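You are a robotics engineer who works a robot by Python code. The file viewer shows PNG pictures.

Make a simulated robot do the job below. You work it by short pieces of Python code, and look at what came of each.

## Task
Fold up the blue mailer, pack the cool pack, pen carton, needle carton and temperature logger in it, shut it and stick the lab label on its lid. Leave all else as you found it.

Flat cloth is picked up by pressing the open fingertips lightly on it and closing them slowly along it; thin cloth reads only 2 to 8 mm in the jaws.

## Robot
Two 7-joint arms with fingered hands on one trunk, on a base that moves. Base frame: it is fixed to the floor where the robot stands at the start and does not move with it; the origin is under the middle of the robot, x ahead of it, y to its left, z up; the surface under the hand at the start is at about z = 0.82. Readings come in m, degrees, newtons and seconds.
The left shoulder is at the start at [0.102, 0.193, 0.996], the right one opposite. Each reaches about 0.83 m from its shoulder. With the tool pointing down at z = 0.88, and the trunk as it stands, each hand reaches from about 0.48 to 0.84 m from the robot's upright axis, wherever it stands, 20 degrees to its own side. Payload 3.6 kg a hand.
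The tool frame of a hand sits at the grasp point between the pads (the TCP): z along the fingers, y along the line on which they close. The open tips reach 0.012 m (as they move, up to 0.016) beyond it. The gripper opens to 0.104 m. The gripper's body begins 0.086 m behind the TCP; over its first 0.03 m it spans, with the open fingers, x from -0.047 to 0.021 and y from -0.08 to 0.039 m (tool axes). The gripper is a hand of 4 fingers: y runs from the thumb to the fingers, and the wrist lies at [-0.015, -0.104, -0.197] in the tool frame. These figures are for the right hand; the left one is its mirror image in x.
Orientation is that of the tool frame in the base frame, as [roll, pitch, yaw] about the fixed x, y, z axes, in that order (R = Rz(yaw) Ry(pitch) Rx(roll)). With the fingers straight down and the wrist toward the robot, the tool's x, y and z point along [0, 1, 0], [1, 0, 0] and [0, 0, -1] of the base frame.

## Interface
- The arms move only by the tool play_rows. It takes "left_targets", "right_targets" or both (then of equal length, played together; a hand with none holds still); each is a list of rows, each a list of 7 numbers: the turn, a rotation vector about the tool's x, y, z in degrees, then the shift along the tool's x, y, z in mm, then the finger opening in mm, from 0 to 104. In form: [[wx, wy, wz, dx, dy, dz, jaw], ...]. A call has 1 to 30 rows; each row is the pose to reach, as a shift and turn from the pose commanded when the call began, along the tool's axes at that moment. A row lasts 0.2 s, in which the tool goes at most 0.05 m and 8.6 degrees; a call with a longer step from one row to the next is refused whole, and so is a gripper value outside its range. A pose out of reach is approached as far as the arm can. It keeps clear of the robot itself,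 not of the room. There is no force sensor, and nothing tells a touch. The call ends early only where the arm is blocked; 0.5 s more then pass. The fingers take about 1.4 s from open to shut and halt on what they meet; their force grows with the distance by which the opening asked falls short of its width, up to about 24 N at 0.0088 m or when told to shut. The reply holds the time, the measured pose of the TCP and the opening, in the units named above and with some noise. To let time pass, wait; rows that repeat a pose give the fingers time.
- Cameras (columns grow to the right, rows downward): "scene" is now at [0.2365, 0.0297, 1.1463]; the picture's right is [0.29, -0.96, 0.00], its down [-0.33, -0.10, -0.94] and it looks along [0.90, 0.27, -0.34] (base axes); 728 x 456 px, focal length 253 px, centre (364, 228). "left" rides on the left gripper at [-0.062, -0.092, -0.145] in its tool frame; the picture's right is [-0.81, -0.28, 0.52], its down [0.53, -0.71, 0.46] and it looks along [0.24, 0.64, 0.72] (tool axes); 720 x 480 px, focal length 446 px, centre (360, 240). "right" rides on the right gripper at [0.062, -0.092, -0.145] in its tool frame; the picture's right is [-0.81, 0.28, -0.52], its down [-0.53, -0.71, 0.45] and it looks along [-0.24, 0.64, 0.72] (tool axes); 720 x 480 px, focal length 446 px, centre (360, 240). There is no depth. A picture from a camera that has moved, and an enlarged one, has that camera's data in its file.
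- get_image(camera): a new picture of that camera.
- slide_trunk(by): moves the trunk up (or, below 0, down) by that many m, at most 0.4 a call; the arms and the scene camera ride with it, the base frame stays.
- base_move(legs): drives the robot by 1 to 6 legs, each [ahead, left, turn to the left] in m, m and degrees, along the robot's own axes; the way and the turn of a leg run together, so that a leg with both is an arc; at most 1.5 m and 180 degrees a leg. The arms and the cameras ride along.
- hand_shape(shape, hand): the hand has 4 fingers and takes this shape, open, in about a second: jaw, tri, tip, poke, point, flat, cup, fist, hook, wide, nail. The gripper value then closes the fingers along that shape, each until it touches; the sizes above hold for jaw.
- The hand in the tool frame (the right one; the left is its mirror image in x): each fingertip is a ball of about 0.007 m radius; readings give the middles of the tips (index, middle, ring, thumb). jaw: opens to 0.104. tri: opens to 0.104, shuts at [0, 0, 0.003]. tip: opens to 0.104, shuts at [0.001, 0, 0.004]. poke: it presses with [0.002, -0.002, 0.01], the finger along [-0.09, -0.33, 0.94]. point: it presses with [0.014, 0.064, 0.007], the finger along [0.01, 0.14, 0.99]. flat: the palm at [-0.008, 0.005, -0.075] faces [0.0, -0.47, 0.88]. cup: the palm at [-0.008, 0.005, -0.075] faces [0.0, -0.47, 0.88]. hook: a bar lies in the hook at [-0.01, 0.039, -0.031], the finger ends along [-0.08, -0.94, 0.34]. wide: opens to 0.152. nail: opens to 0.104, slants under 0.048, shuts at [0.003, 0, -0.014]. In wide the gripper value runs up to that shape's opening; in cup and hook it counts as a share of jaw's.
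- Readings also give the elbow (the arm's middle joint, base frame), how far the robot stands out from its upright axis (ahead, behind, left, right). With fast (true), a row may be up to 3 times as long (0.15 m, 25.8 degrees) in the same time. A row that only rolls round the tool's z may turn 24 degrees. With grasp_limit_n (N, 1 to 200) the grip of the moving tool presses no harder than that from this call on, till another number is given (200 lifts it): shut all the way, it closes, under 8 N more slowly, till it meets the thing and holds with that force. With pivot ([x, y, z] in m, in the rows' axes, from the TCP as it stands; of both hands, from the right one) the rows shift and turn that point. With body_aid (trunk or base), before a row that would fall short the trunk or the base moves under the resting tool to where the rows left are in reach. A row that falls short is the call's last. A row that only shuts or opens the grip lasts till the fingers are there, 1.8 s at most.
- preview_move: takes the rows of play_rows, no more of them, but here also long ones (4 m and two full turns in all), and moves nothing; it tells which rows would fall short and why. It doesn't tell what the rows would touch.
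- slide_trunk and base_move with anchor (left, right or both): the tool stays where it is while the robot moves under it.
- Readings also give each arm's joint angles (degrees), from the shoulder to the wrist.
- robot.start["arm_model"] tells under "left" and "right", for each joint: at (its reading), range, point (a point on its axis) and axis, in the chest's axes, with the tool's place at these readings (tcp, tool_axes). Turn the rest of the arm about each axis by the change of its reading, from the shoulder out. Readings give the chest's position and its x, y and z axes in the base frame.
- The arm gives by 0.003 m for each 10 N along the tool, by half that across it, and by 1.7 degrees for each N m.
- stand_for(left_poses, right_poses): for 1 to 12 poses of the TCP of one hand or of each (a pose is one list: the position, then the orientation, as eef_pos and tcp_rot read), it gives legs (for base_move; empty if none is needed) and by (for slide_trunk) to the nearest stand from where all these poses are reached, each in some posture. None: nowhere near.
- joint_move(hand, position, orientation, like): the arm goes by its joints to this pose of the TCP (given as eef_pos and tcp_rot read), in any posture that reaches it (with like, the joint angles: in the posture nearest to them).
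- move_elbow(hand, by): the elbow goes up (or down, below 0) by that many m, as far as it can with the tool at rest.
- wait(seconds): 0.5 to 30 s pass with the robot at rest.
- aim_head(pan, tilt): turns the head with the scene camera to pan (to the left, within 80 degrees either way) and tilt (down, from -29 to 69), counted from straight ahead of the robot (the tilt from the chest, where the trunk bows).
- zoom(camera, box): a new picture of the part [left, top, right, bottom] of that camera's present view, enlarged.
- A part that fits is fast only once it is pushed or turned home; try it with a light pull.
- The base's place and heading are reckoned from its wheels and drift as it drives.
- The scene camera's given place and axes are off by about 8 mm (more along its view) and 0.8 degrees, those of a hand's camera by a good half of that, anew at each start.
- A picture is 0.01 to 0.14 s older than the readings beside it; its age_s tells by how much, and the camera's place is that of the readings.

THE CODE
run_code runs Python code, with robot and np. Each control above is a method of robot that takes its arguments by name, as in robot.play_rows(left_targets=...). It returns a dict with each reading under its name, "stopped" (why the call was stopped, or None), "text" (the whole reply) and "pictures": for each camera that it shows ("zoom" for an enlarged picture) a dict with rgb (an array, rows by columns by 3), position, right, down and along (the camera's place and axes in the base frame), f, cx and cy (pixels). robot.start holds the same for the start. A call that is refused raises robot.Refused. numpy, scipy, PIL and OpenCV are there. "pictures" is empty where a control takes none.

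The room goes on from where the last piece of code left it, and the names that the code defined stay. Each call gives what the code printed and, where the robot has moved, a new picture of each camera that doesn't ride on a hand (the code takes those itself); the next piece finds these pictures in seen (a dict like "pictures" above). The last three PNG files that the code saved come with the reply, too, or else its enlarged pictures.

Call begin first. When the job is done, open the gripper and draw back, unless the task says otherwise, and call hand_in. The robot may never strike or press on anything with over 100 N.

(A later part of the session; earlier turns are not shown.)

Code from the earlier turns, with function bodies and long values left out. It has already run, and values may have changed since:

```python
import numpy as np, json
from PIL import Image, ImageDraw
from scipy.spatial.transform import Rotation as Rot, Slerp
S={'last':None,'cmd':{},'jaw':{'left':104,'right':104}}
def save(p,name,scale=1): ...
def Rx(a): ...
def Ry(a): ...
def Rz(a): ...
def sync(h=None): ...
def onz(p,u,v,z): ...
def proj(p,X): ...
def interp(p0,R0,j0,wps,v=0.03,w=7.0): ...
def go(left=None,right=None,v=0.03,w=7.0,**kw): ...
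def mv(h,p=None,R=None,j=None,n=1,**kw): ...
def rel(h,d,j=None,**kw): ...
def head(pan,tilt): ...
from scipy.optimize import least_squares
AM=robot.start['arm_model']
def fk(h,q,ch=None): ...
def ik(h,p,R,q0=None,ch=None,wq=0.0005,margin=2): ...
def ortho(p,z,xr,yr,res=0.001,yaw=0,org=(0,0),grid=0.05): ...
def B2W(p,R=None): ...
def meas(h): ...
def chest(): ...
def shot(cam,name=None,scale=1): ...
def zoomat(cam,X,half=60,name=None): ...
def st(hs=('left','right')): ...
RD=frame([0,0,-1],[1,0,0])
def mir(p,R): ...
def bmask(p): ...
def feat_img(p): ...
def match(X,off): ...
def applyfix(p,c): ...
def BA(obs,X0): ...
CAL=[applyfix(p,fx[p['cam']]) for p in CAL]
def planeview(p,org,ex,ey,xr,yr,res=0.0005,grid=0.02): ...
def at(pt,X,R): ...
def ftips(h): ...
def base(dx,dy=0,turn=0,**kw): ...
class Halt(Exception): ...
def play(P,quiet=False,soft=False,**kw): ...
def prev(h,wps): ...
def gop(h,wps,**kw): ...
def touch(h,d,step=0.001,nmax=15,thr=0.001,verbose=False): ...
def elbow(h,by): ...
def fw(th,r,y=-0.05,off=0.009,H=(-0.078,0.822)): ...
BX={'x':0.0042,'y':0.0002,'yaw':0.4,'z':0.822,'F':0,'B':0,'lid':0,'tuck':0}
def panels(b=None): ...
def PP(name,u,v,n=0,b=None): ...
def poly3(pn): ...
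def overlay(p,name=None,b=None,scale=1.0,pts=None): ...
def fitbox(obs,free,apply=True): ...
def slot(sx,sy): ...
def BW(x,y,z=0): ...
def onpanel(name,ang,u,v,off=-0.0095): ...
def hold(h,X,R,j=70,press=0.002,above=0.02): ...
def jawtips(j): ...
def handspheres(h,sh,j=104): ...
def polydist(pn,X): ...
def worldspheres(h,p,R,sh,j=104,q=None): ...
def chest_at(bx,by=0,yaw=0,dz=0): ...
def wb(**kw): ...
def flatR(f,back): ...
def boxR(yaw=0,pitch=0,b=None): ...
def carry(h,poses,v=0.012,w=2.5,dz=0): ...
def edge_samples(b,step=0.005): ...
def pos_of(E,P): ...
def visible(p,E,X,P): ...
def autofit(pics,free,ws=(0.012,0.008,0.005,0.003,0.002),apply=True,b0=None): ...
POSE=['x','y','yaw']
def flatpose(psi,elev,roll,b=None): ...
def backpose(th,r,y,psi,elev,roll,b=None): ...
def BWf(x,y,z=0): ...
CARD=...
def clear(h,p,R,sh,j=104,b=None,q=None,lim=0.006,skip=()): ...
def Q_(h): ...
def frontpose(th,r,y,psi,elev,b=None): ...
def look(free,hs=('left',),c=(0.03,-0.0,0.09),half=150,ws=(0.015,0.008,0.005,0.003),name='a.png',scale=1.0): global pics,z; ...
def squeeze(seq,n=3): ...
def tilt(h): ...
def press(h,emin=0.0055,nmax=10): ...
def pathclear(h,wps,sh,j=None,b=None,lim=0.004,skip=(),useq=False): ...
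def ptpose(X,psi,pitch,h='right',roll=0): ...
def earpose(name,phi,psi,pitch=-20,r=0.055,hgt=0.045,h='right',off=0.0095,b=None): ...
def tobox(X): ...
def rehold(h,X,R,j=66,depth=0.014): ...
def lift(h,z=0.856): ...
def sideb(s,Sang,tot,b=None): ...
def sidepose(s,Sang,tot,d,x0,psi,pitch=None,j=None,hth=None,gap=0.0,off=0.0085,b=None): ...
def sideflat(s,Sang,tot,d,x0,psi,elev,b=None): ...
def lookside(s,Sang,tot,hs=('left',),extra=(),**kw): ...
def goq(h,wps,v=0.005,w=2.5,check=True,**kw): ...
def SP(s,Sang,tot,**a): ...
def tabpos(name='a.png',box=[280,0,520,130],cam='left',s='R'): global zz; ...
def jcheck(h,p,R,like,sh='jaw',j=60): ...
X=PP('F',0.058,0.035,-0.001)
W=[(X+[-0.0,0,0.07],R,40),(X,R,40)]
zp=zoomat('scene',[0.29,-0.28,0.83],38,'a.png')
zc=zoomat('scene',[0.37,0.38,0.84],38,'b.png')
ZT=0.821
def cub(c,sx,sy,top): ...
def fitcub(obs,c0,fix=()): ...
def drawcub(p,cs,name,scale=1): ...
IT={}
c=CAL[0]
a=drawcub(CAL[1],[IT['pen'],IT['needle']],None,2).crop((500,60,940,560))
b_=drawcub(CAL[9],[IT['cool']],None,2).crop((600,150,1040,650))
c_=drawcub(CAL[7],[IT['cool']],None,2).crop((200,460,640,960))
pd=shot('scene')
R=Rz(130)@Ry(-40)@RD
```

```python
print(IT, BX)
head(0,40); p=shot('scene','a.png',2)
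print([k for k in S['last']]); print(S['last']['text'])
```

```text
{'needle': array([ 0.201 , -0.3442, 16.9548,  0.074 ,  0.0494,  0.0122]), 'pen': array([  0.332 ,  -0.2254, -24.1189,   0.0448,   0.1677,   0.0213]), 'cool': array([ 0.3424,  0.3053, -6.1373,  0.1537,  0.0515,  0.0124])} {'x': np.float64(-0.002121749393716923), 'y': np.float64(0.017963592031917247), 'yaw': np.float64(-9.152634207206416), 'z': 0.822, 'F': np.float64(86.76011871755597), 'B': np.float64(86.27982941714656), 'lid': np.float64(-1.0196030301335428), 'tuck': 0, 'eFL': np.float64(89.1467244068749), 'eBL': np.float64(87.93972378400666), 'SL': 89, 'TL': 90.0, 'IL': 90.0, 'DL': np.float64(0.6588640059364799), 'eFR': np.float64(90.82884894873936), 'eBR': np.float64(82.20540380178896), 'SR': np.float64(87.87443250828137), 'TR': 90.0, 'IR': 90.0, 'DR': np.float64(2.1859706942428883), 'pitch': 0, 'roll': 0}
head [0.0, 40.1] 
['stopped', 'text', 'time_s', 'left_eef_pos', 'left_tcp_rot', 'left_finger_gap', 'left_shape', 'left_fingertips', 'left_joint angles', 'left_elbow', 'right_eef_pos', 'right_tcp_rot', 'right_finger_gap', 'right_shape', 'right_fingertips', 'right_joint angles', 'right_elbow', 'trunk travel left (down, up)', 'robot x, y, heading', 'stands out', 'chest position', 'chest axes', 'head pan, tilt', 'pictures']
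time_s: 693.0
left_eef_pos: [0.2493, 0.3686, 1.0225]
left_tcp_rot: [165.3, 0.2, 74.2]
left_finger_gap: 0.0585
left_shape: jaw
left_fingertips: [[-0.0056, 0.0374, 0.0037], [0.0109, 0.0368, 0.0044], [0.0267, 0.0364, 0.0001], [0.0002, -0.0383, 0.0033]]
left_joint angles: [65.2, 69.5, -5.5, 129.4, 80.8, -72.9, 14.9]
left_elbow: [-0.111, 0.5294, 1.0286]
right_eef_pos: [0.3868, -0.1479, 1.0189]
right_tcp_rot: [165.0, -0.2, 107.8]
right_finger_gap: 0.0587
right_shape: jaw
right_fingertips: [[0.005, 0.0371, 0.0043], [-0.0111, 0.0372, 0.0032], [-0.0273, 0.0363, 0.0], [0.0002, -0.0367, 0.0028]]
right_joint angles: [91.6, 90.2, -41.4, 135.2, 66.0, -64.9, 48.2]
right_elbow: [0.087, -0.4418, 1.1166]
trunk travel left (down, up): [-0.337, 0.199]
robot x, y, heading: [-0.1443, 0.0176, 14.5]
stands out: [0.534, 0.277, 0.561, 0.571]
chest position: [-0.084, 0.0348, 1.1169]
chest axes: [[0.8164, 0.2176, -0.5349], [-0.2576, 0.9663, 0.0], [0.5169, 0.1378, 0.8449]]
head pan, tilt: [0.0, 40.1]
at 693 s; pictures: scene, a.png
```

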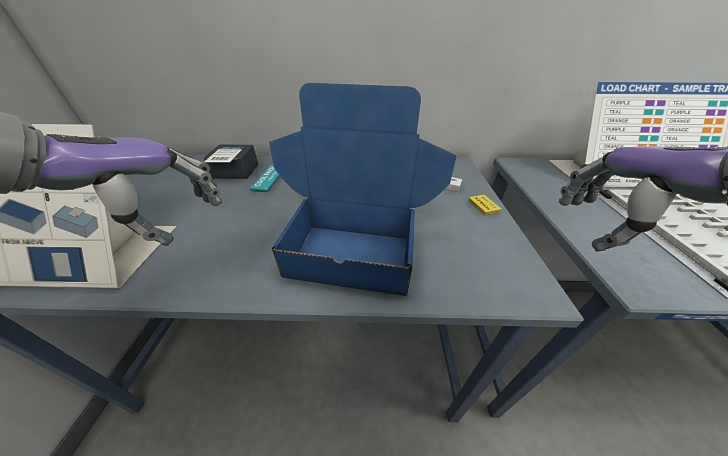

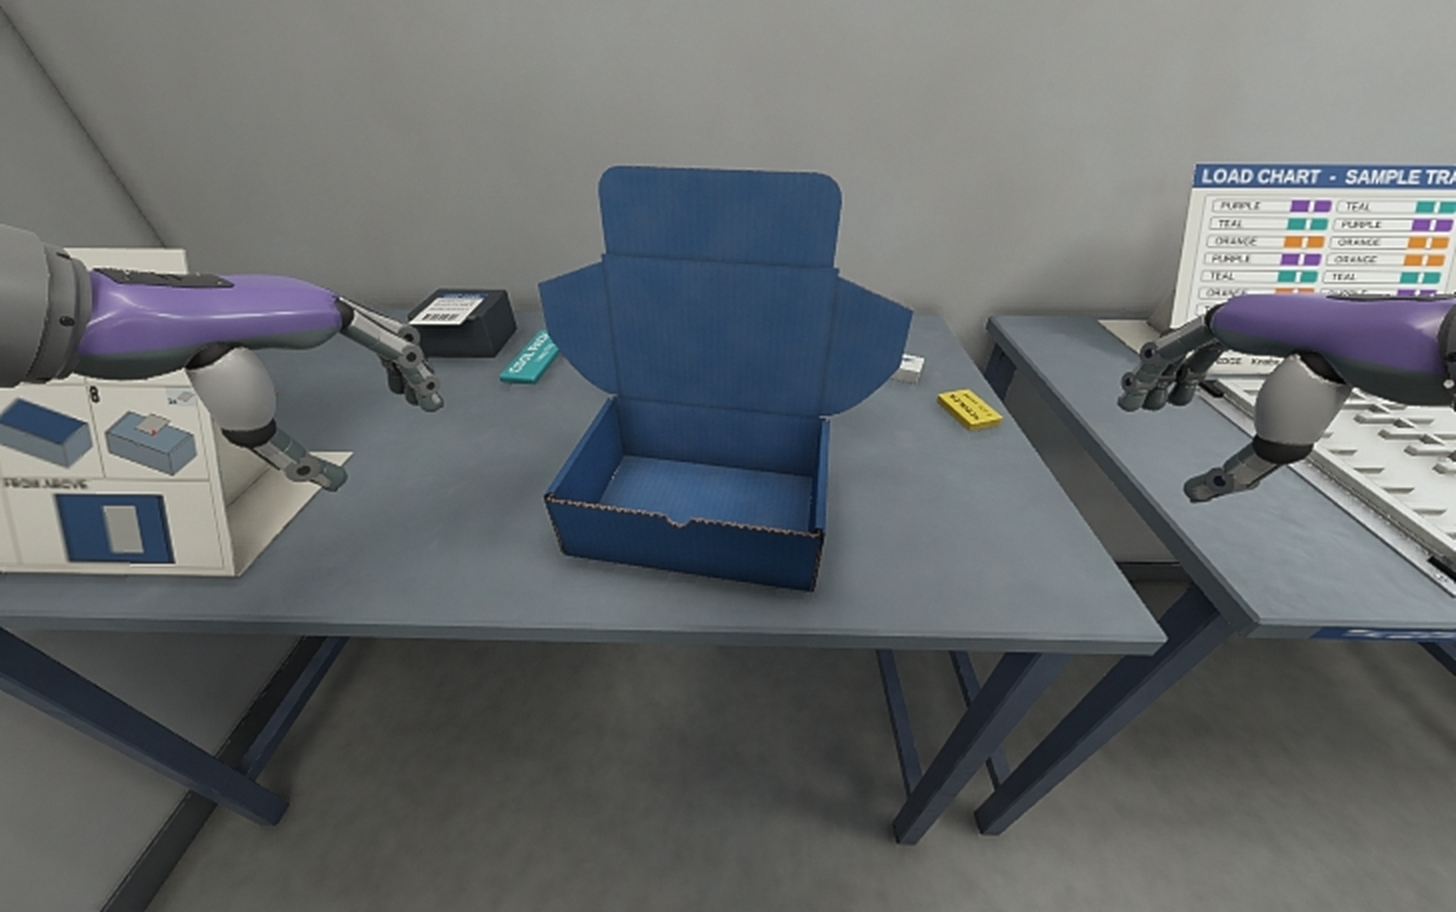

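```python
head(0,69); p=shot('scene','a.png',2); print(p['position'],p['along'])
for z_ in (0.0,0.4,0.8):
    print(z_,[ (x,proj(p,[x,-0.019,z_]).round()) for x in (-0.6,-0.5,-0.4,-0.3,-0.146)])
head(0,45)
```

```text
head [0.0, 68.7] 
[-0.4232 -0.0171  1.19  ] [ 0.3727  0.0077 -0.9279]
0.0 [(-0.6, array([364., 376.])), (-0.5, array([365., 349.])), (-0.4, array([365., 324.])), (-0.3, array([365., 301.])), (-0.146, array([366., 267.]))]
0.4 [(-0.6, array([364., 402.])), (-0.5, array([365., 360.])), (-0.4, array([365., 321.])), (-0.3, array([366., 287.])), (-0.146, array([366., 239.]))]
0.8 [(-0.6, array([364., 493.])), (-0.5, array([365., 393.])), (-0.4, array([366., 313.])), (-0.3, array([367., 247.])), (-0.146, array([368., 167.]))]
head [0.0, 45.0]
at 696 s; pictures: scene, a.png
```

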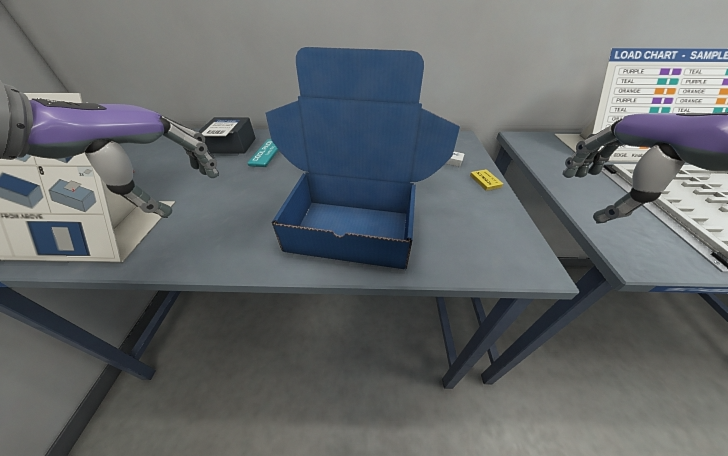

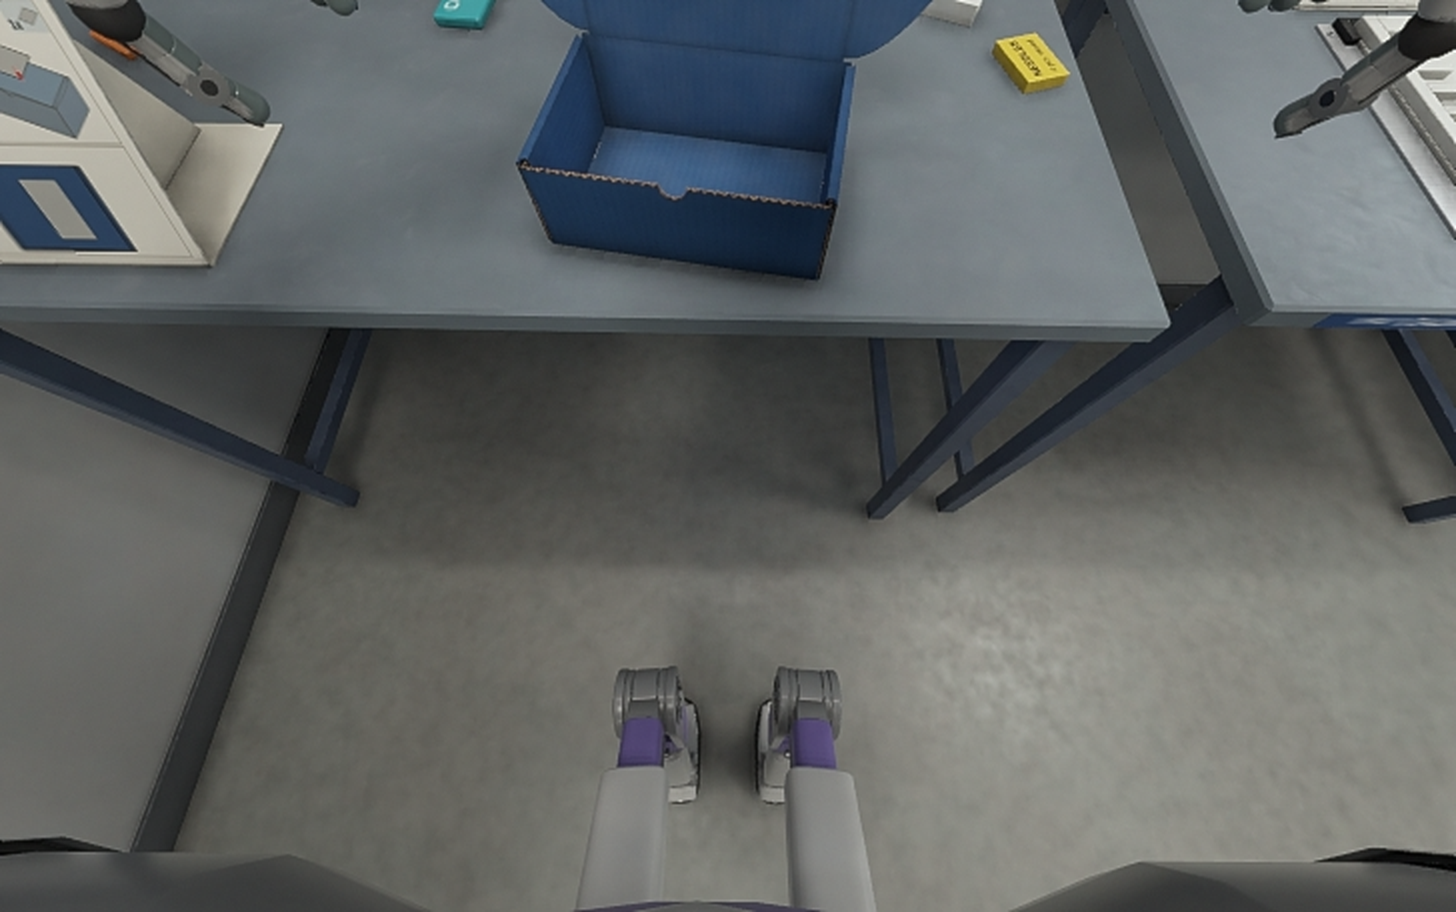

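```python
src='''
def worldspheres(h,p,R,sh,j=104,q=None,ch=None):
    A,lab=handspheres(h,sh,j); X=p+A[:,:3]@R.T; r=A[:,3]
    if q is not None:
        pts=fk(h,q,ch)[2]; ts=np.linspace(0.15,1,7)
        X=np.vstack([X,pts[5]+(pts[3]-pts[5])*ts[:,None]]); r=np.r_[r,[0.05,0.058,0.058,0.045,0.045,0.05,0.055]]; lab=lab+['forearm']*7
        ts=np.linspace(0.15,1,6); X=np.vstack([X,pts[3]+(pts[1]-pts[3])*ts[:,None]]); r=np.r_[r,[0.058]*6]; lab=lab+['upper']*6
    return X,r,lab
DISP=[np.array([0.345,0.382,0.82]),np.array([0.45,0.48,0.897])]
def clear(h,p,R,sh,j=104,b=None,q=None,lim=0.006,skip=(),ch=None):
    X,r,lab=worldspheres(h,p,R,sh,j,q,ch); res={}
    P=panels(b); P['card']=CARD
    def add(k,d,l):
        for i in np.where(d<l)[0]: res[k+':'+lab[i]]=min(res.get(k+':'+lab[i],1),d[i])
    for k,pn in P.items():
        if k in skip: continue
        add(k,polydist(pn,X)-r-0.0015,lim if k!='card' else max(lim,0.04))
    if 'table' not in skip: add('table',X[:,2]-r-0.82+np.maximum(0,-0.145-X[:,0]-r)*3,lim)
    if 'disp' not in skip: add('disp',np.linalg.norm(np.maximum(0,np.maximum(DISP[0]-X,X-DISP[1])),axis=1)-r,max(lim,0.015))
    add('wall',0.53-X[:,0]-r,0.03)
    return {k:int(round(v*1000)) for k,v in sorted(res.items(),key=lambda kv:kv[1])}
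def basepos():
    b=S['last']['robot x, y, heading']; return np.r_[B2W([b[0],b[1],0])[0][:2],b[2]-S['T'][1]]
def WR(yaw,pitch=0,roll=0): return Rz(yaw)@Ry(pitch)@Rx(roll)@RD
'''
open('lib11.py','w').write(src); exec(src)
print(np.array(AM['left']['range']).T)
c=IT['cool']; Rg=WR(c[2]-90); pg=np.array([c[0]-0.008,c[1],0.833])
for b in [(-0.30,0.05,0),(-0.27,0.1,0),(-0.33,0.1,-25),(-0.30,0.1,-20),(-0.33,0.15,-35),(-0.3,0.18,-30),(-0.3,0.05,-20)]:
    ch=chest_at(*b,dz=-0.028)
    q,ep,er=ik('left',pg,Rg,[85,35,-50,100,60,-75,0],ch); pts=fk('left',q,ch)[2]
    print(b,q.round(),round(ep,1),round(er,1),'sh',pts[1].round(2),'el',pts[3].round(2),'d %.3f'%np.linalg.norm(pts[5]-pts[1]),clear('left',pg,Rg,'jaw',75,q=q,ch=ch,lim=0.03,skip=('table',)))
```

```text
[[ -66.  -23. -147.    2. -164. -115. -172.]
 [ 170.  147.  147.  144.  164.  115.  172.]]
(-0.3, 0.05, 0) [ 112.   20.  -58.   11.   96.  -96. -106.] 2.4 0.8 sh [-0.22  0.24  1.11] el [0.08 0.33 1.07] d 0.603 {'disp:thumb': 24, 'disp:thumbtip': 25}
(-0.27, 0.1, 0) [ 95.  28. -39.  51.  85. -97. -83.] 0.0 0.0 sh [-0.19  0.29  1.11] el [0.07 0.42 1.  ] d 0.567 {'card:upper': 5, 'card:forearm': 15, 'disp:thumb': 24, 'disp:thumbtip': 25}
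(-0.33, 0.1, -25) [ 82.  57. -26.  51.  93. -97. -87.] 0.0 0.0 sh [-0.18  0.24  1.11] el [0.07 0.41 1.01] d 0.567 {'card:forearm': 23, 'disp:thumb': 24, 'disp:thumbtip': 25, 'card:upper': 27}
(-0.3, 0.1, -20) [ 80.  55. -27.  61.  94. -96. -81.] 0.0 0.0 sh [-0.16  0.25  1.11] el [0.07 0.43 1.  ] d 0.547 {'card:upper': 5, 'card:forearm': 12, 'disp:thumb': 24, 'disp:thumbtip': 25}
(-0.33, 0.15, -35) [ 58.  67.  -8.  64. 100. -91. -80.] 0.0 0.0 sh [-0.15  0.26  1.11] el [0.08 0.45 1.01] d 0.540 {'card:upper': -12, 'card:forearm': 1, 'disp:thumb': 24, 'disp:thumbtip': 25}
(-0.3, 0.18, -30) [ 62.  64. -16.  75.  99. -87. -70.] 0.0 0.0 sh [-0.13  0.31  1.11] el [0.09 0.5  1.  ] d 0.511 {'card:upper': -29, 'card:forearm': 15, 'disp:thumb': 24, 'disp:thumbtip': 25}
(-0.3, 0.05, -20) [ 81.  57. -26.  53.  94. -99. -89.] 0.0 0.0 sh [-0.16  0.2   1.11] el [0.07 0.39 1.01] d 0.563 {'disp:thumb': 24, 'disp:thumbtip': 25, 'card:forearm': 36}
at 696 s; pictures: none, as the robot has not moved
```

```python
src='''
def ike(h,p,R,ez,q0,ch=None,we=3.0):
    """ik with wished elbow height"""
    ch=ch or chest(); rg=np.array(AM[h]['range']); lo,hi=rg[:,0]+2,rg[:,1]-2; q0=np.array(q0,float)
    def f(q):
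        pp,RR,pts=fk(h,q,ch)
        return np.r_[(pp-p)*100,Rot.from_matrix(RR@R.T).as_rotvec()*20,(pts[3][2]-ez)*we,(q-q0)*0.0001]
    s=least_squares(f,np.clip(q0,lo+.01,hi-.01),bounds=(lo,hi),x_scale=30,max_nfev=60)
    e=s.fun; return s.x,np.linalg.norm(e[:3])*10,np.degrees(np.linalg.norm(e[3:6])/20)
def simpath(h,poses,q0,ch=None,sh='jaw',j=70,lim=0.04,skip=('table',),b=None,every=1):
    q=np.array(q0,float)
    for i,P in enumerate(poses):
        c=P[2] if len(P)>2 and isinstance(P[2],tuple) else ch
        q,ep,er=ik(h,P[0],P[1],q,c); pts=fk(h,q,c)[2]
        if i%every==0 or i==len(poses)-1:
            print(np.round(P[0],2),q.round().astype(int),'e%.0f/%.0f'%(ep,er),'el',pts[3].round(2),'d%.2f'%np.linalg.norm(pts[5]-pts[1]),dict(list(clear(h,P[0],P[1],sh,j,b=b,q=q,ch=c,lim=lim,skip=skip).items())[:4]))
    return q
'''
open('lib11.py','a').write(src); exec(src)
ch=chest_at(-0.29,0.0,-20,dz=-0.028)
for ez in (0.95,1.0,1.1,1.2):
    print('ez',ez)
    p1=np.array([0.08,0.32,0.92]); R1=WR(-45)
    q,ep,er=ike('left',p1,R1,ez,[65,69,-5,129,80,-73,15],ch)
    P=[(p1,R1)]+[x[:2] for x in interp(p1,R1,0,[(pg+[0,0,0.05],Rg),(pg,Rg)],0.03,8)]
    simpath('left',P,q,ch,every=2)
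```

```text
ez 0.95
[0.08 0.32 0.92] [166 140 -99 131  97 -95 -28] e0/0 el [-0.22  0.42  0.95] d0.30 {'card:wrist': 37, 'card:forearm': 40}
[0.14 0.32 0.91] [ 168  128 -109  120   99  -90  -38] e0/0 el [-0.16  0.44  0.98] d0.35 {'card:forearm': -5, 'card:wrist': 27}
[0.19 0.31 0.9 ] [ 168  115 -119  105  106  -85  -51] e0/0 el [-0.11  0.45  1.02] d0.41 {'card:forearm': -24}
[0.25 0.31 0.9 ] [ 167   98 -131   88  119  -79  -69] e0/0 el [-0.04  0.45  1.08] d0.47 {'card:forearm': -15}
[0.31 0.31 0.89] [ 151   77 -134   65  140  -79  -93] e0/0 el [0.04 0.4  1.13] d0.54 {'card:forearm': 24}
[0.33 0.31 0.86] [ 137   66 -131   48  150  -83 -107] e0/0 el [0.08 0.36 1.12] d0.57 {'disp:thumb': 26, 'disp:thumbtip': 28}
[0.33 0.31 0.83] [ 132   65 -130   47  152  -81 -110] e0/0 el [0.09 0.36 1.11] d0.57 {'disp:thumb': 25, 'disp:thumbtip': 28, 'disp:wrist': 37}
ez 1.0
[0.08 0.32 0.92] [151 139 -95 131 102 -83 -30] e0/0 el [-0.25  0.43  1.  ] d0.30 {'card:wrist': 37}
[0.14 0.32 0.91] [ 153  126 -104  120  104  -81  -40] e0/0 el [-0.18  0.45  1.02] d0.35 {'card:forearm': -3, 'card:wrist': 27}
[0.19 0.31 0.9 ] [ 156  112 -112  105  110  -79  -53] e0/0 el [-0.11  0.46  1.05] d0.41 {'card:forearm': -27}
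[0.25 0.31 0.9 ] [ 155   97 -121   88  121  -77  -70] e0/0 el [-0.04  0.45  1.09] d0.47 {'card:forearm': -14}
[0.31 0.31 0.89] [ 144   78 -124   65  137  -80  -92] e0/0 el [0.04 0.41 1.12] d0.54 {'card:forearm': 19}
[0.33 0.31 0.86] [ 132   68 -122   48  145  -84 -105] e0/0 el [0.08 0.37 1.12] d0.57 {'disp:thumb': 26, 'disp:thumbtip': 28}
[0.33 0.31 0.83] [ 128   66 -122   47  147  -82 -108] e0/0 el [0.08 0.36 1.11] d0.57 {'disp:thumb': 25, 'disp:thumbtip': 28, 'disp:wrist': 37}
ez 1.1
[0.08 0.32 0.92] [124 138 -88 131 112 -62 -36] e0/0 el [-0.27  0.44  1.1 ] d0.30 {'card:wrist': 37}
[0.14 0.32 0.91] [125 124 -91 120 115 -65 -46] e0/0 el [-0.19  0.46  1.1 ] d0.35 {'card:forearm': 1, 'card:wrist': 27}
[0.19 0.31 0.9 ] [127 110 -94 105 119 -69 -58] e0/0 el [-0.12  0.47  1.1 ] d0.41 {'card:forearm': -24}
[0.25 0.31 0.9 ] [126  96 -96  88 125 -75 -72] e0/0 el [-0.04  0.45  1.1 ] d0.47 {'card:forearm': -11}
[0.31 0.31 0.89] [124  80 -97  65 130 -84 -89] e0/0 el [0.03 0.41 1.11] d0.54 {'card:forearm': 9}
[0.33 0.31 0.86] [ 119   69  -97   48  133  -88 -101] e0/0 el [0.08 0.37 1.09] d0.57 {'disp:thumb': 26, 'disp:thumbtip': 28}
[0.33 0.31 0.83] [ 115   68  -98   47  134  -86 -104] e0/0 el [0.08 0.37 1.09] d0.57 {'disp:thumb': 25, 'disp:thumbtip': 28, 'disp:wrist': 37}
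ez 1.2
[0.08 0.32 0.92] [ 98 140 -82 131 128 -44 -49] e0/0 el [-0.26  0.43  1.2 ] d0.30 {'card:wrist': 37}
[0.14 0.32 0.91] [ 98 125 -79 120 129 -51 -56] e0/0 el [-0.19  0.46  1.17] d0.35 {'card:forearm': 8, 'card:wrist': 27}
[0.19 0.31 0.9 ] [ 98 111 -76 105 129 -60 -64] e0/0 el [-0.11  0.46  1.15] d0.41 {'card:forearm': -11}
[0.25 0.31 0.9 ] [ 99  96 -72  88 128 -72 -74] e0/0 el [-0.04  0.45  1.12] d0.47 {'card:forearm': -6}
[0.31 0.31 0.89] [104  79 -71  65 123 -87 -86] e0/0 el [0.03 0.41 1.09] d0.54 {'card:forearm': 6}
[0.33 0.31 0.86] [105  69 -72  48 121 -92 -98] e0/0 el [0.07 0.37 1.07] d0.57 {'disp:thumb': 26, 'disp:thumbtip': 28}
[0.33 0.31 0.83] [ 102   68  -72   47  122  -90 -100] e0/0 el [0.08 0.37 1.06] d0.57 {'disp:thumb': 25, 'disp:thumbtip': 28, 'disp:wrist': 37}
at 696 s; pictures: none, as the robot has not moved
```

```python
ch0=chest_at(-0.59,0.0,-20,dz=-0.028)
q=ik('left',*S['cmd']['left'],Q_('left'),ch0)[0]
pa=np.array([0.02,0.305,0.93]); Ra=WR(-40)
print('extend'); q=simpath('left',[x[:2] for x in interp(*S['cmd']['left'],0,[(pa,Ra)],0.04,8)],q,ch0,lim=0.06)
print('drive'); q=simpath('left',[(pa+[d,0,0],Ra,chest_at(-0.59+d,0.0,-20,dz=-0.028)) for d in np.linspace(0.03,0.30,10)],q,lim=0.06)
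print('turn'); q=simpath('left',[x[:2] for x in interp(pa+[0.3,0,0],Ra,0,[(pg+[0,0,0.07],Rg),(pg,Rg)],0.04,12)],q,chest_at(-0.29,0.0,-20,dz=-0.028),lim=0.06)
```

```text
extend
[-0.09  0.24  1.  ] [  36   49   49  131   75 -105    1] e0/0 el [-0.33  0.38  0.92] d0.30 {}
[-0.06  0.25  0.98] [  37   51   45  122   74 -102   -6] e0/0 el [-0.33  0.38  0.93] d0.34 {}
[-0.04  0.27  0.97] [ 38  53  40 113  73 -99 -13] e0/0 el [-0.32  0.39  0.94] d0.38 {}
[-0.01  0.29  0.95] [ 42  56  33 103  73 -96 -19] e0/0 el [-0.31  0.39  0.95] d0.42 {}
[0.02 0.3  0.93] [ 48  59  24  92  73 -95 -26] e0/0 el [-0.29  0.39  0.97] d0.46 {}
drive
[0.05 0.3  0.93] [ 48  59  24  92  73 -95 -26] e0/0 el [-0.26  0.39  0.97] d0.46 {}
[0.08 0.3  0.93] [ 48  59  24  92  73 -95 -26] e0/0 el [-0.23  0.39  0.97] d0.46 {'card:wrist': 59}
[0.11 0.3  0.93] [ 48  59  24  92  73 -95 -26] e0/0 el [-0.2   0.39  0.97] d0.46 {'card:forearm': 48, 'card:wrist': 51}
[0.14 0.3  0.93] [ 48  59  24  92  73 -95 -26] e0/0 el [-0.17  0.39  0.97] d0.46 {'card:forearm': 35, 'card:wrist': 51}
[0.17 0.3  0.93] [ 48  59  24  92  73 -95 -26] e0/0 el [-0.14  0.39  0.97] d0.46 {'card:forearm': 25}
[0.2  0.3  0.93] [ 48  59  24  92  73 -95 -26] e0/0 el [-0.11  0.39  0.97] d0.46 {'card:forearm': 23}
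[0.23 0.3  0.93] [ 48  59  24  92  73 -95 -26] e0/0 el [-0.08  0.39  0.97] d0.46 {'card:forearm': 23}
[0.26 0.3  0.93] [ 48  59  24  92  73 -95 -26] e0/0 el [-0.05  0.39  0.97] d0.46 {'card:forearm': 31}
[0.29 0.3  0.93] [ 48  59  24  92  73 -95 -26] e0/0 el [-0.02  0.39  0.97] d0.46 {'card:forearm': 24}
[0.32 0.3  0.93] [ 48  59  24  92  73 -95 -26] e0/0 el [0.01 0.39 0.97] d0.46 {'card:forearm': 24, 'card:upper': 56}
turn
[0.32 0.31 0.92] [ 53  59  20  85  77 -97 -39] e0/0 el [0.02 0.38 0.98] d0.48 {'card:forearm': 30, 'card:upper': 59}
[0.33 0.31 0.92] [  60   59   14   77   81 -101  -52] e0/0 el [0.03 0.38 0.98] d0.51 {'card:forearm': 39, 'disp:thumbtip': 51, 'disp:thumb': 55}
[0.33 0.31 0.91] [  68   59    7   69   82 -106  -64] e0/0 el [0.05 0.37 0.99] d0.53 {'disp:thumbtip': 41, 'disp:thumb': 44, 'card:forearm': 53}
[0.33 0.31 0.91] [  77   57    1   60   81 -111  -77] e0/0 el [0.07 0.35 1.01] d0.55 {'disp:thumbtip': 32, 'disp:thumb': 35}
[0.33 0.31 0.9 ] [  87   58  -14   50   85 -113  -90] e0/0 el [0.09 0.35 1.03] d0.57 {'disp:thumbtip': 28, 'disp:thumb': 30}
[0.33 0.31 0.87] [  82   58  -14   49   85 -109  -93] e0/0 el [0.08 0.35 1.02] d0.57 {'disp:thumb': 26, 'disp:thumbtip': 28}
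[0.33 0.31 0.83] [  79   56  -14   47   85 -106  -97] e0/0 el [0.08 0.34 1.  ] d0.57 {'disp:thumb': 25, 'disp:thumbtip': 28, 'disp:wrist': 37, 'disp:palm': 47}
at 696 s; pictures: none, as the robot has not moved
```

```python
src='''
def baseto(x,y,yaw,**kw):
    b=basepos(); d=Rz(b[2]).T@[x-b[0],y-b[1],0]; t=yaw-b[2]
    if abs(t)>1.5:
        # arc: correct the chord
        a=np.radians(t); M=np.array([[np.sin(a),-(1-np.cos(a))],[1-np.cos(a),np.sin(a)]])/a; d=np.linalg.solve(M,d[:2])
    base(float(d[0]),float(d[1]),float(t),**kw)
'''
open('lib11.py','a').write(src); exec(src)
gop('left',[([-0.08,0.28,0.98],WR(-35,-8),60)])
baseto(-0.59,-0.01,-20,anchor='left'); st()
pa=np.array([0.02,0.292,0.93]); Ra=WR(-38)
gop('left',[(pa,Ra,60)]); st('left')
head(25,40)
pl=shot('left','b.png')
```

```text
base at [-0.5905 -0.0093] -19.4  None
left [-0.0824  0.2818  0.9826] z [ 0.11 -0.08 -0.99] y [ 0.81 -0.57  0.14] gap 0.0585 jaw q [ 21  56  56 119  83 -96 -10] elb [-0.37  0.41  0.95] err [0. 0. 0.] 0.0deg
right [-0.2477 -0.4482  1.019 ] z [ 0.25 -0.07 -0.97] y [ 0.93 -0.28  0.26] gap 0.0587 jaw q [ 92  90 -41 135  66 -65  48] elb [-0.66 -0.52  1.11] err [0. 0. 0.] 0.0deg
left [0.0181 0.2913 0.9302] z [-0.01 -0.   -1.  ] y [ 0.79 -0.62 -0.  ] gap 0.0588 jaw q [ 35  74  19  93  88 -76 -20] elb [-0.32  0.42  1.03] err [-1.9 -0.7  0.2] 0.6deg
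head [24.9, 40.0]
at 703 s; pictures: scene, b.png
```

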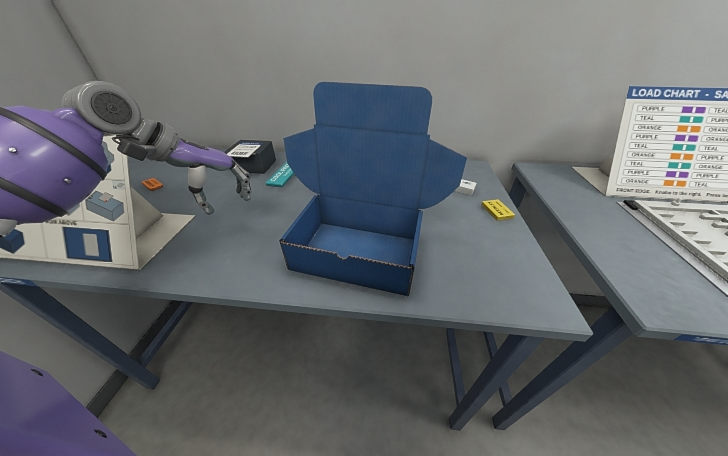

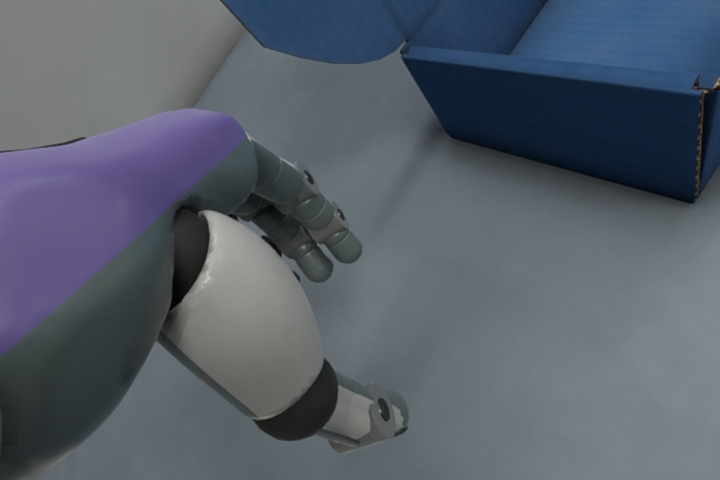

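```python
elbow('left',-0.09); sync(); gop('left',[([0.05,0.288,0.92],Ra,60)]); st('left')
b=basepos(); print(b)
c0,C0=chest(); q=Q_('left'); p_,R_=meas('left')
simpath('left',[(p_+[d,0,0],R_,(c0+[d,0,0],C0)) for d in np.linspace(0.0,0.28,8)],q,lim=0.07);
```

```text
elbow [-0.27  0.35  0.94] 
left [0.0535 0.2861 0.9196] z [ 0.  0. -1.] y [ 0.79 -0.62 -0.  ] gap 0.0588 jaw q [ 61  52  18  85  62 -97 -29] elb [-0.26  0.35  0.95] err [ 3.5 -1.9 -0.4] 0.4deg
[ -0.5905  -0.0093 -19.4   ]
[0.05 0.29 0.92] [ 61  52  18  85  62 -97 -29] e0/0 el [-0.26  0.34  0.96] d0.48 {'DL:index': 58, 'DL:middle': 65}
[0.09 0.29 0.92] [ 61  52  18  85  62 -97 -29] e0/0 el [-0.22  0.34  0.96] d0.48 {'DL:index': 51, 'DL:palm': 64, 'DL:middle': 66}
[0.13 0.29 0.92] [ 61  52  18  85  62 -97 -29] e0/0 el [-0.18  0.34  0.96] d0.48 {'card:forearm': 61, 'DL:index': 64, 'DL:palm': 66, 'card:wrist': 67}
[0.17 0.29 0.92] [ 61  52  18  85  62 -97 -29] e0/0 el [-0.14  0.34  0.96] d0.48 {'card:forearm': 52}
[0.21 0.29 0.92] [ 61  52  18  85  62 -97 -29] e0/0 el [-0.1   0.34  0.96] d0.48 {'card:forearm': 53}
[0.25 0.29 0.92] [ 61  52  18  85  62 -97 -29] e0/0 el [-0.06  0.34  0.96] d0.48 {'card:forearm': 59}
[0.29 0.29 0.92] [ 61  52  18  85  62 -97 -29] e0/0 el [-0.02  0.34  0.96] d0.48 {'card:forearm': 66}
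[0.33 0.29 0.92] [ 61  52  18  85  62 -97 -29] e0/0 el [0.02 0.34 0.96] d0.48 {}
at 706 s; pictures: scene
```

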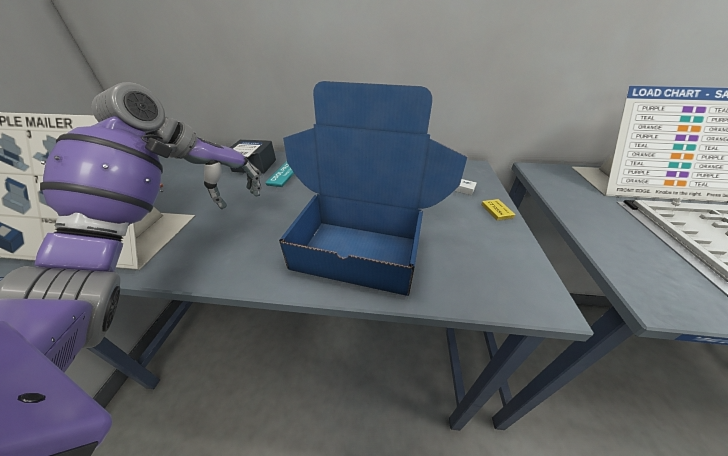

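```python
baseto(-0.43,-0.009,-19.4); st()
head(45,45); p1=shot('scene','a.png',1.5); pl=shot('left','b.png')
head(-35,45); p2=shot('scene','c.png',1); head(20,50)
```

```text
base at [-0.4324 -0.0089] -19.8  None
left [0.2113 0.2841 0.9195] z [ 0.    0.01 -1.  ] y [ 0.79 -0.62 -0.  ] gap 0.0588 jaw q [ 61  52  18  85  62 -97 -29] elb [-0.1   0.34  0.96] err [0. 0. 0.] 0.0deg
right [-0.0907 -0.4497  1.0195] z [ 0.25 -0.07 -0.97] y [ 0.92 -0.28  0.26] gap 0.0586 jaw q [ 92  90 -41 135  66 -65  48] elb [-0.5  -0.52  1.11] err [0. 0. 0.] 0.0deg
head [45.0, 45.1] 
head [-35.0, 45.0] 
head [20.0, 50.0]
at 713 s; pictures: scene, a.png, b.png, c.png
```

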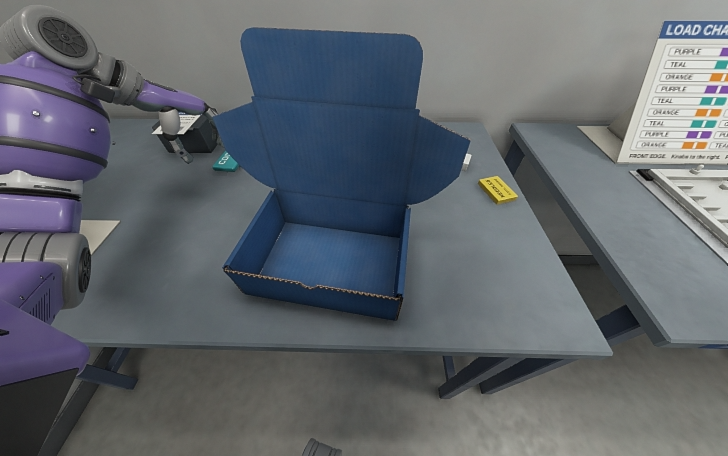

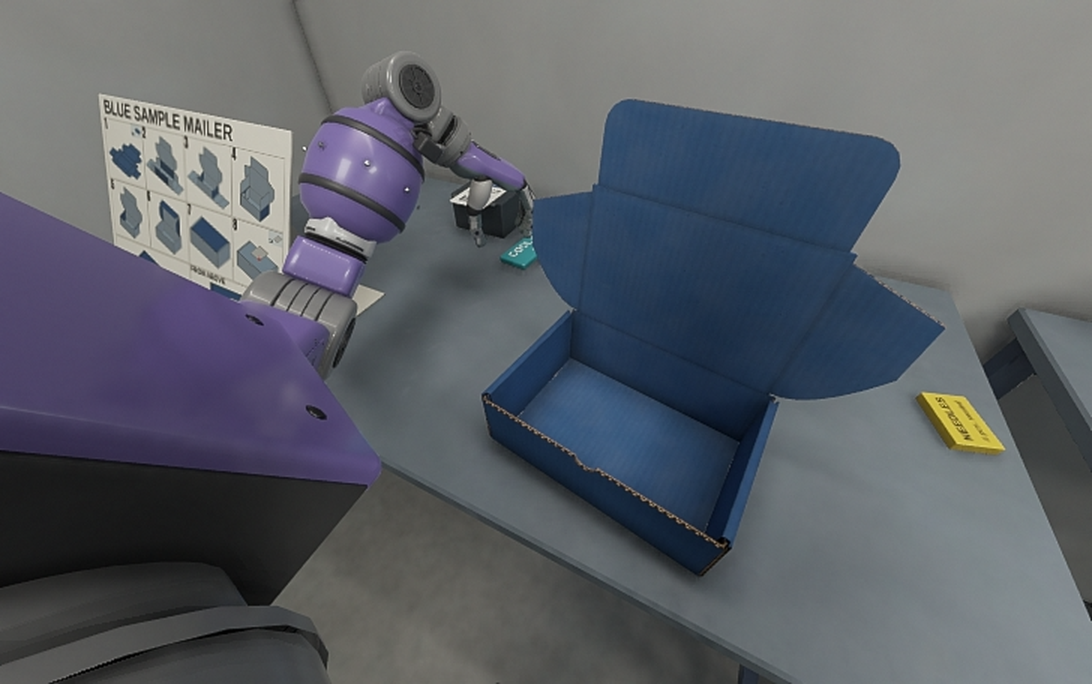

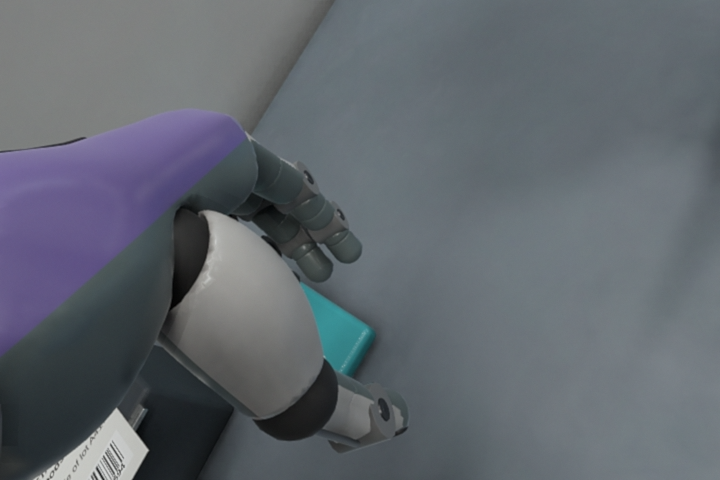

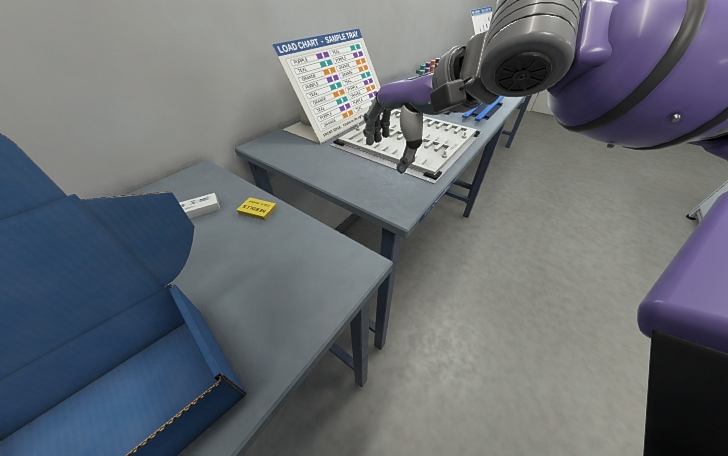

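```python
baseto(-0.31,-0.005,-19.8); st('left')
pl0=shot('left')
W_=[([0.325,0.300,0.905],Rg,80)]
print(prev('left',W_))
simpath('left',[x[:2] for x in interp(*S['cmd']['left'],0,W_,0.04,12)],Q_('left'),lim=0.06);
head(50,40); p1=shot('scene','a.png',1.5); save(pl0,'b.png')
```

```text
base at [-0.3125 -0.005 ] -19.7  None
left [0.3343 0.2884 0.9195] z [ 0.    0.01 -1.  ] y [ 0.78 -0.62 -0.  ] gap 0.0588 jaw q [ 61  52  18  85  62 -97 -29] elb [0.02 0.35 0.96] err [0. 0. 0.] 0.0deg
[9 rows] every row is in reach
[0.33 0.29 0.92] [  64   53   16   79   67 -100  -42] e0/0 el [0.03 0.35 0.97] d0.50 {}
[0.33 0.29 0.91] [  69   53   12   71   71 -104  -54] e0/0 el [0.04 0.34 0.98] d0.52 {'disp:thumbtip': 57, 'disp:thumb': 59}
[0.33 0.3  0.91] [  76   53    8   63   73 -108  -67] e0/0 el [0.05 0.34 0.99] d0.54 {'disp:thumbtip': 48, 'disp:thumb': 51}
[0.33 0.3  0.91] [  83   53    1   54   73 -113  -80] e0/0 el [0.07 0.33 1.01] d0.56 {'disp:thumbtip': 41, 'disp:thumb': 43}
[0.32 0.3  0.9 ] [  92   57  -18   44   83 -113  -93] e0/0 el [0.08 0.33 1.04] d0.58 {'disp:thumbtip': 36, 'disp:thumb': 38}
head [50.0, 40.0]
at 715 s; pictures: scene, a.png, b.png
```

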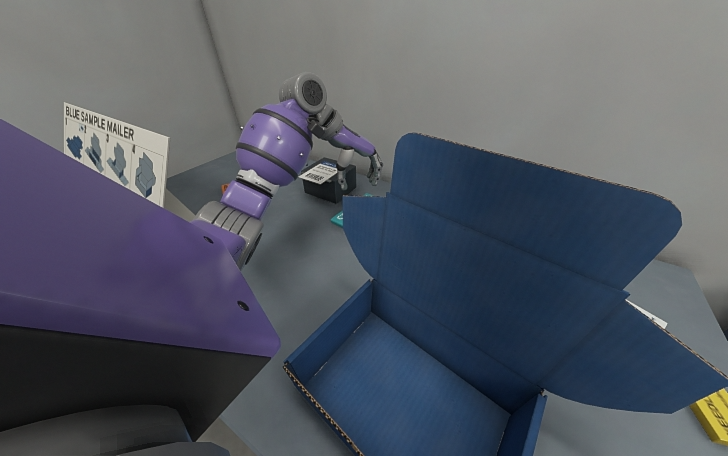

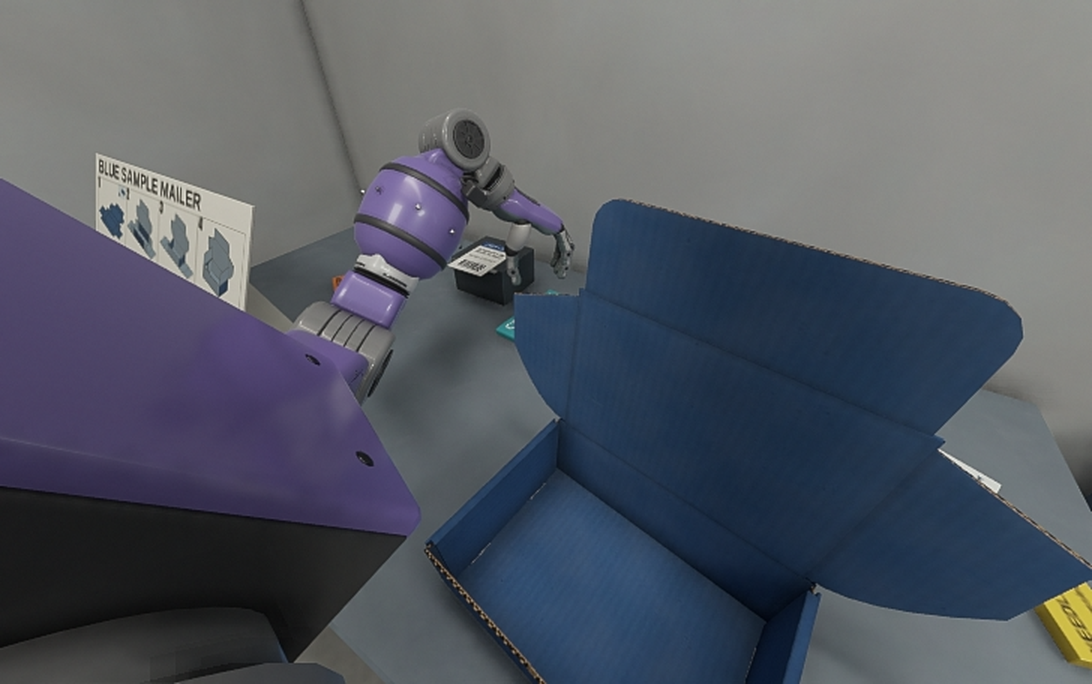

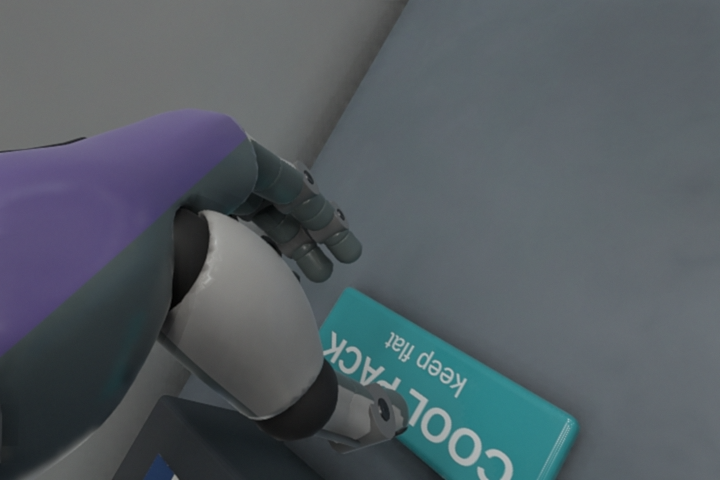

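```python
baseto(-0.285,0.005,-19.7,anchor='left')
gop('left',[([0.330,0.300,0.895],Rg,90)],v=0.02,w=6); st('left')
pl1=shot('left'); drawcub(pl0,[IT['cool']],'a.png',1.5); drawcub(pl1,[IT['cool']],'b.png',1.5)
```

```text
base at [-0.2855  0.0069] -19.7  None
left [0.3299 0.2974 0.8971] z [ 0.  0. -1.] y [-0.11 -0.99 -0.  ] gap 0.091 jaw q [  82   62  -18   57   94 -108  -86] elb [0.08 0.37 1.03] err [-0.1 -2.6  2.1] 0.3deg
at 720 s; pictures: scene, a.png, b.png
```

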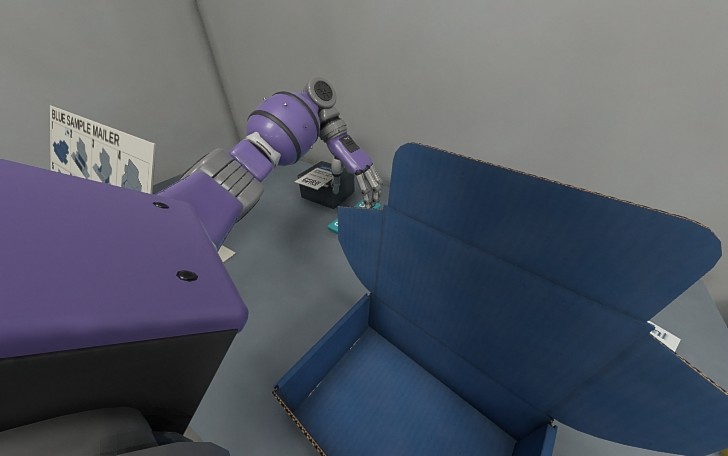

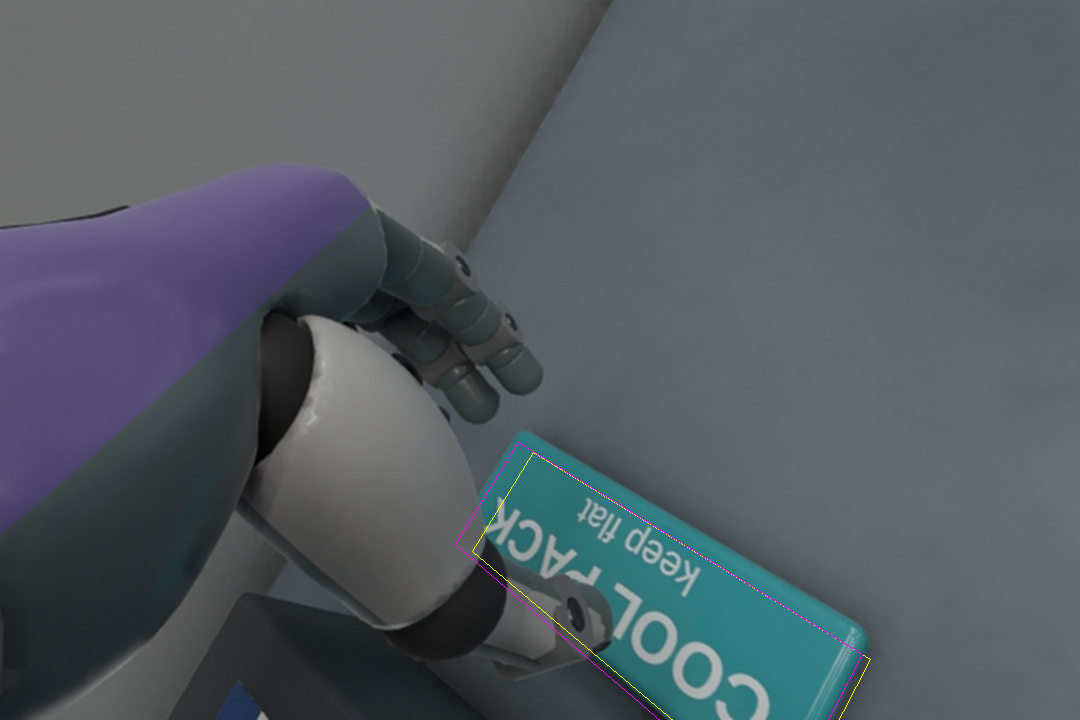

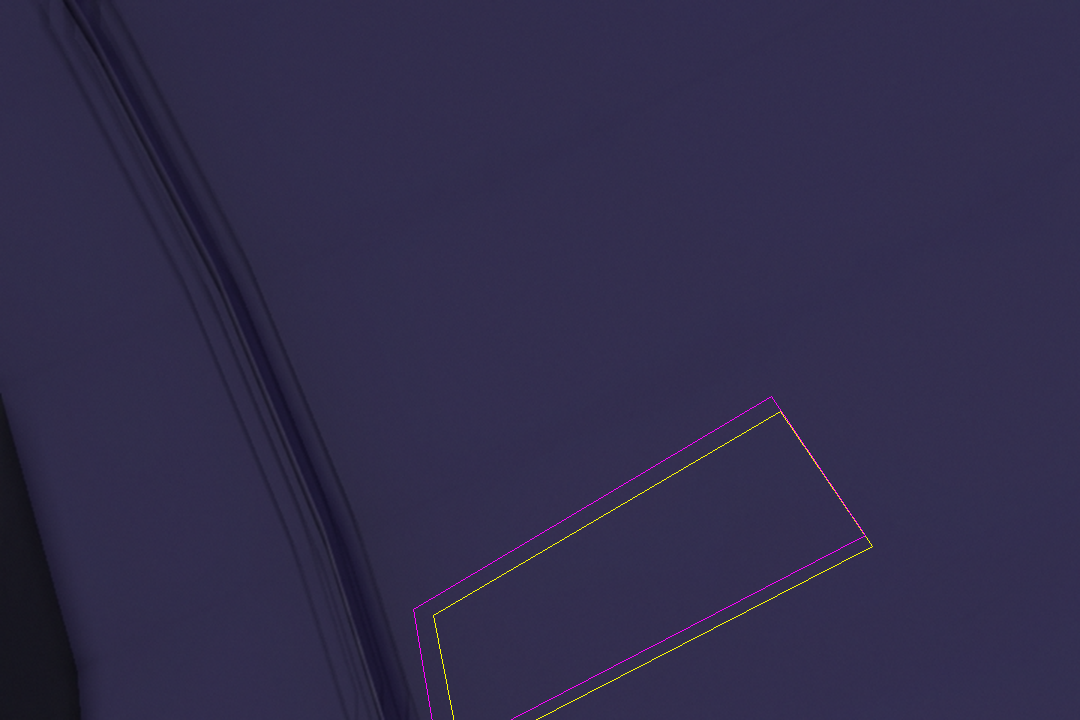

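```python
gop('left',[([0.335,0.335,0.93],WR(-55),104)],v=0.02,w=6); st('left')
pl2=shot('left'); drawcub(pl2,[IT['cool']],'a.png',1.5)
ims=[ortho(p,0.834,(0.24,0.45),(0.24,0.37),res=0.0003,grid=0.02) for p in (pl0,pl2)]
o=Image.new('RGB',(ims[0].width*2,ims[0].height)); [o.paste(im,(i*ims[0].width,0)) for i,im in enumerate(ims)]; o.save('b.png')
```

```text
left [0.3362 0.3325 0.9305] z [-0.  0. -1.] y [ 0.57 -0.82 -0.  ] gap 0.1026 jaw q [ 55  77   0  76  99 -83 -47] elb [0.01 0.43 1.05] err [ 1.2 -2.5  0.5] 0.2deg
at 721 s; pictures: scene, a.png, b.png
```

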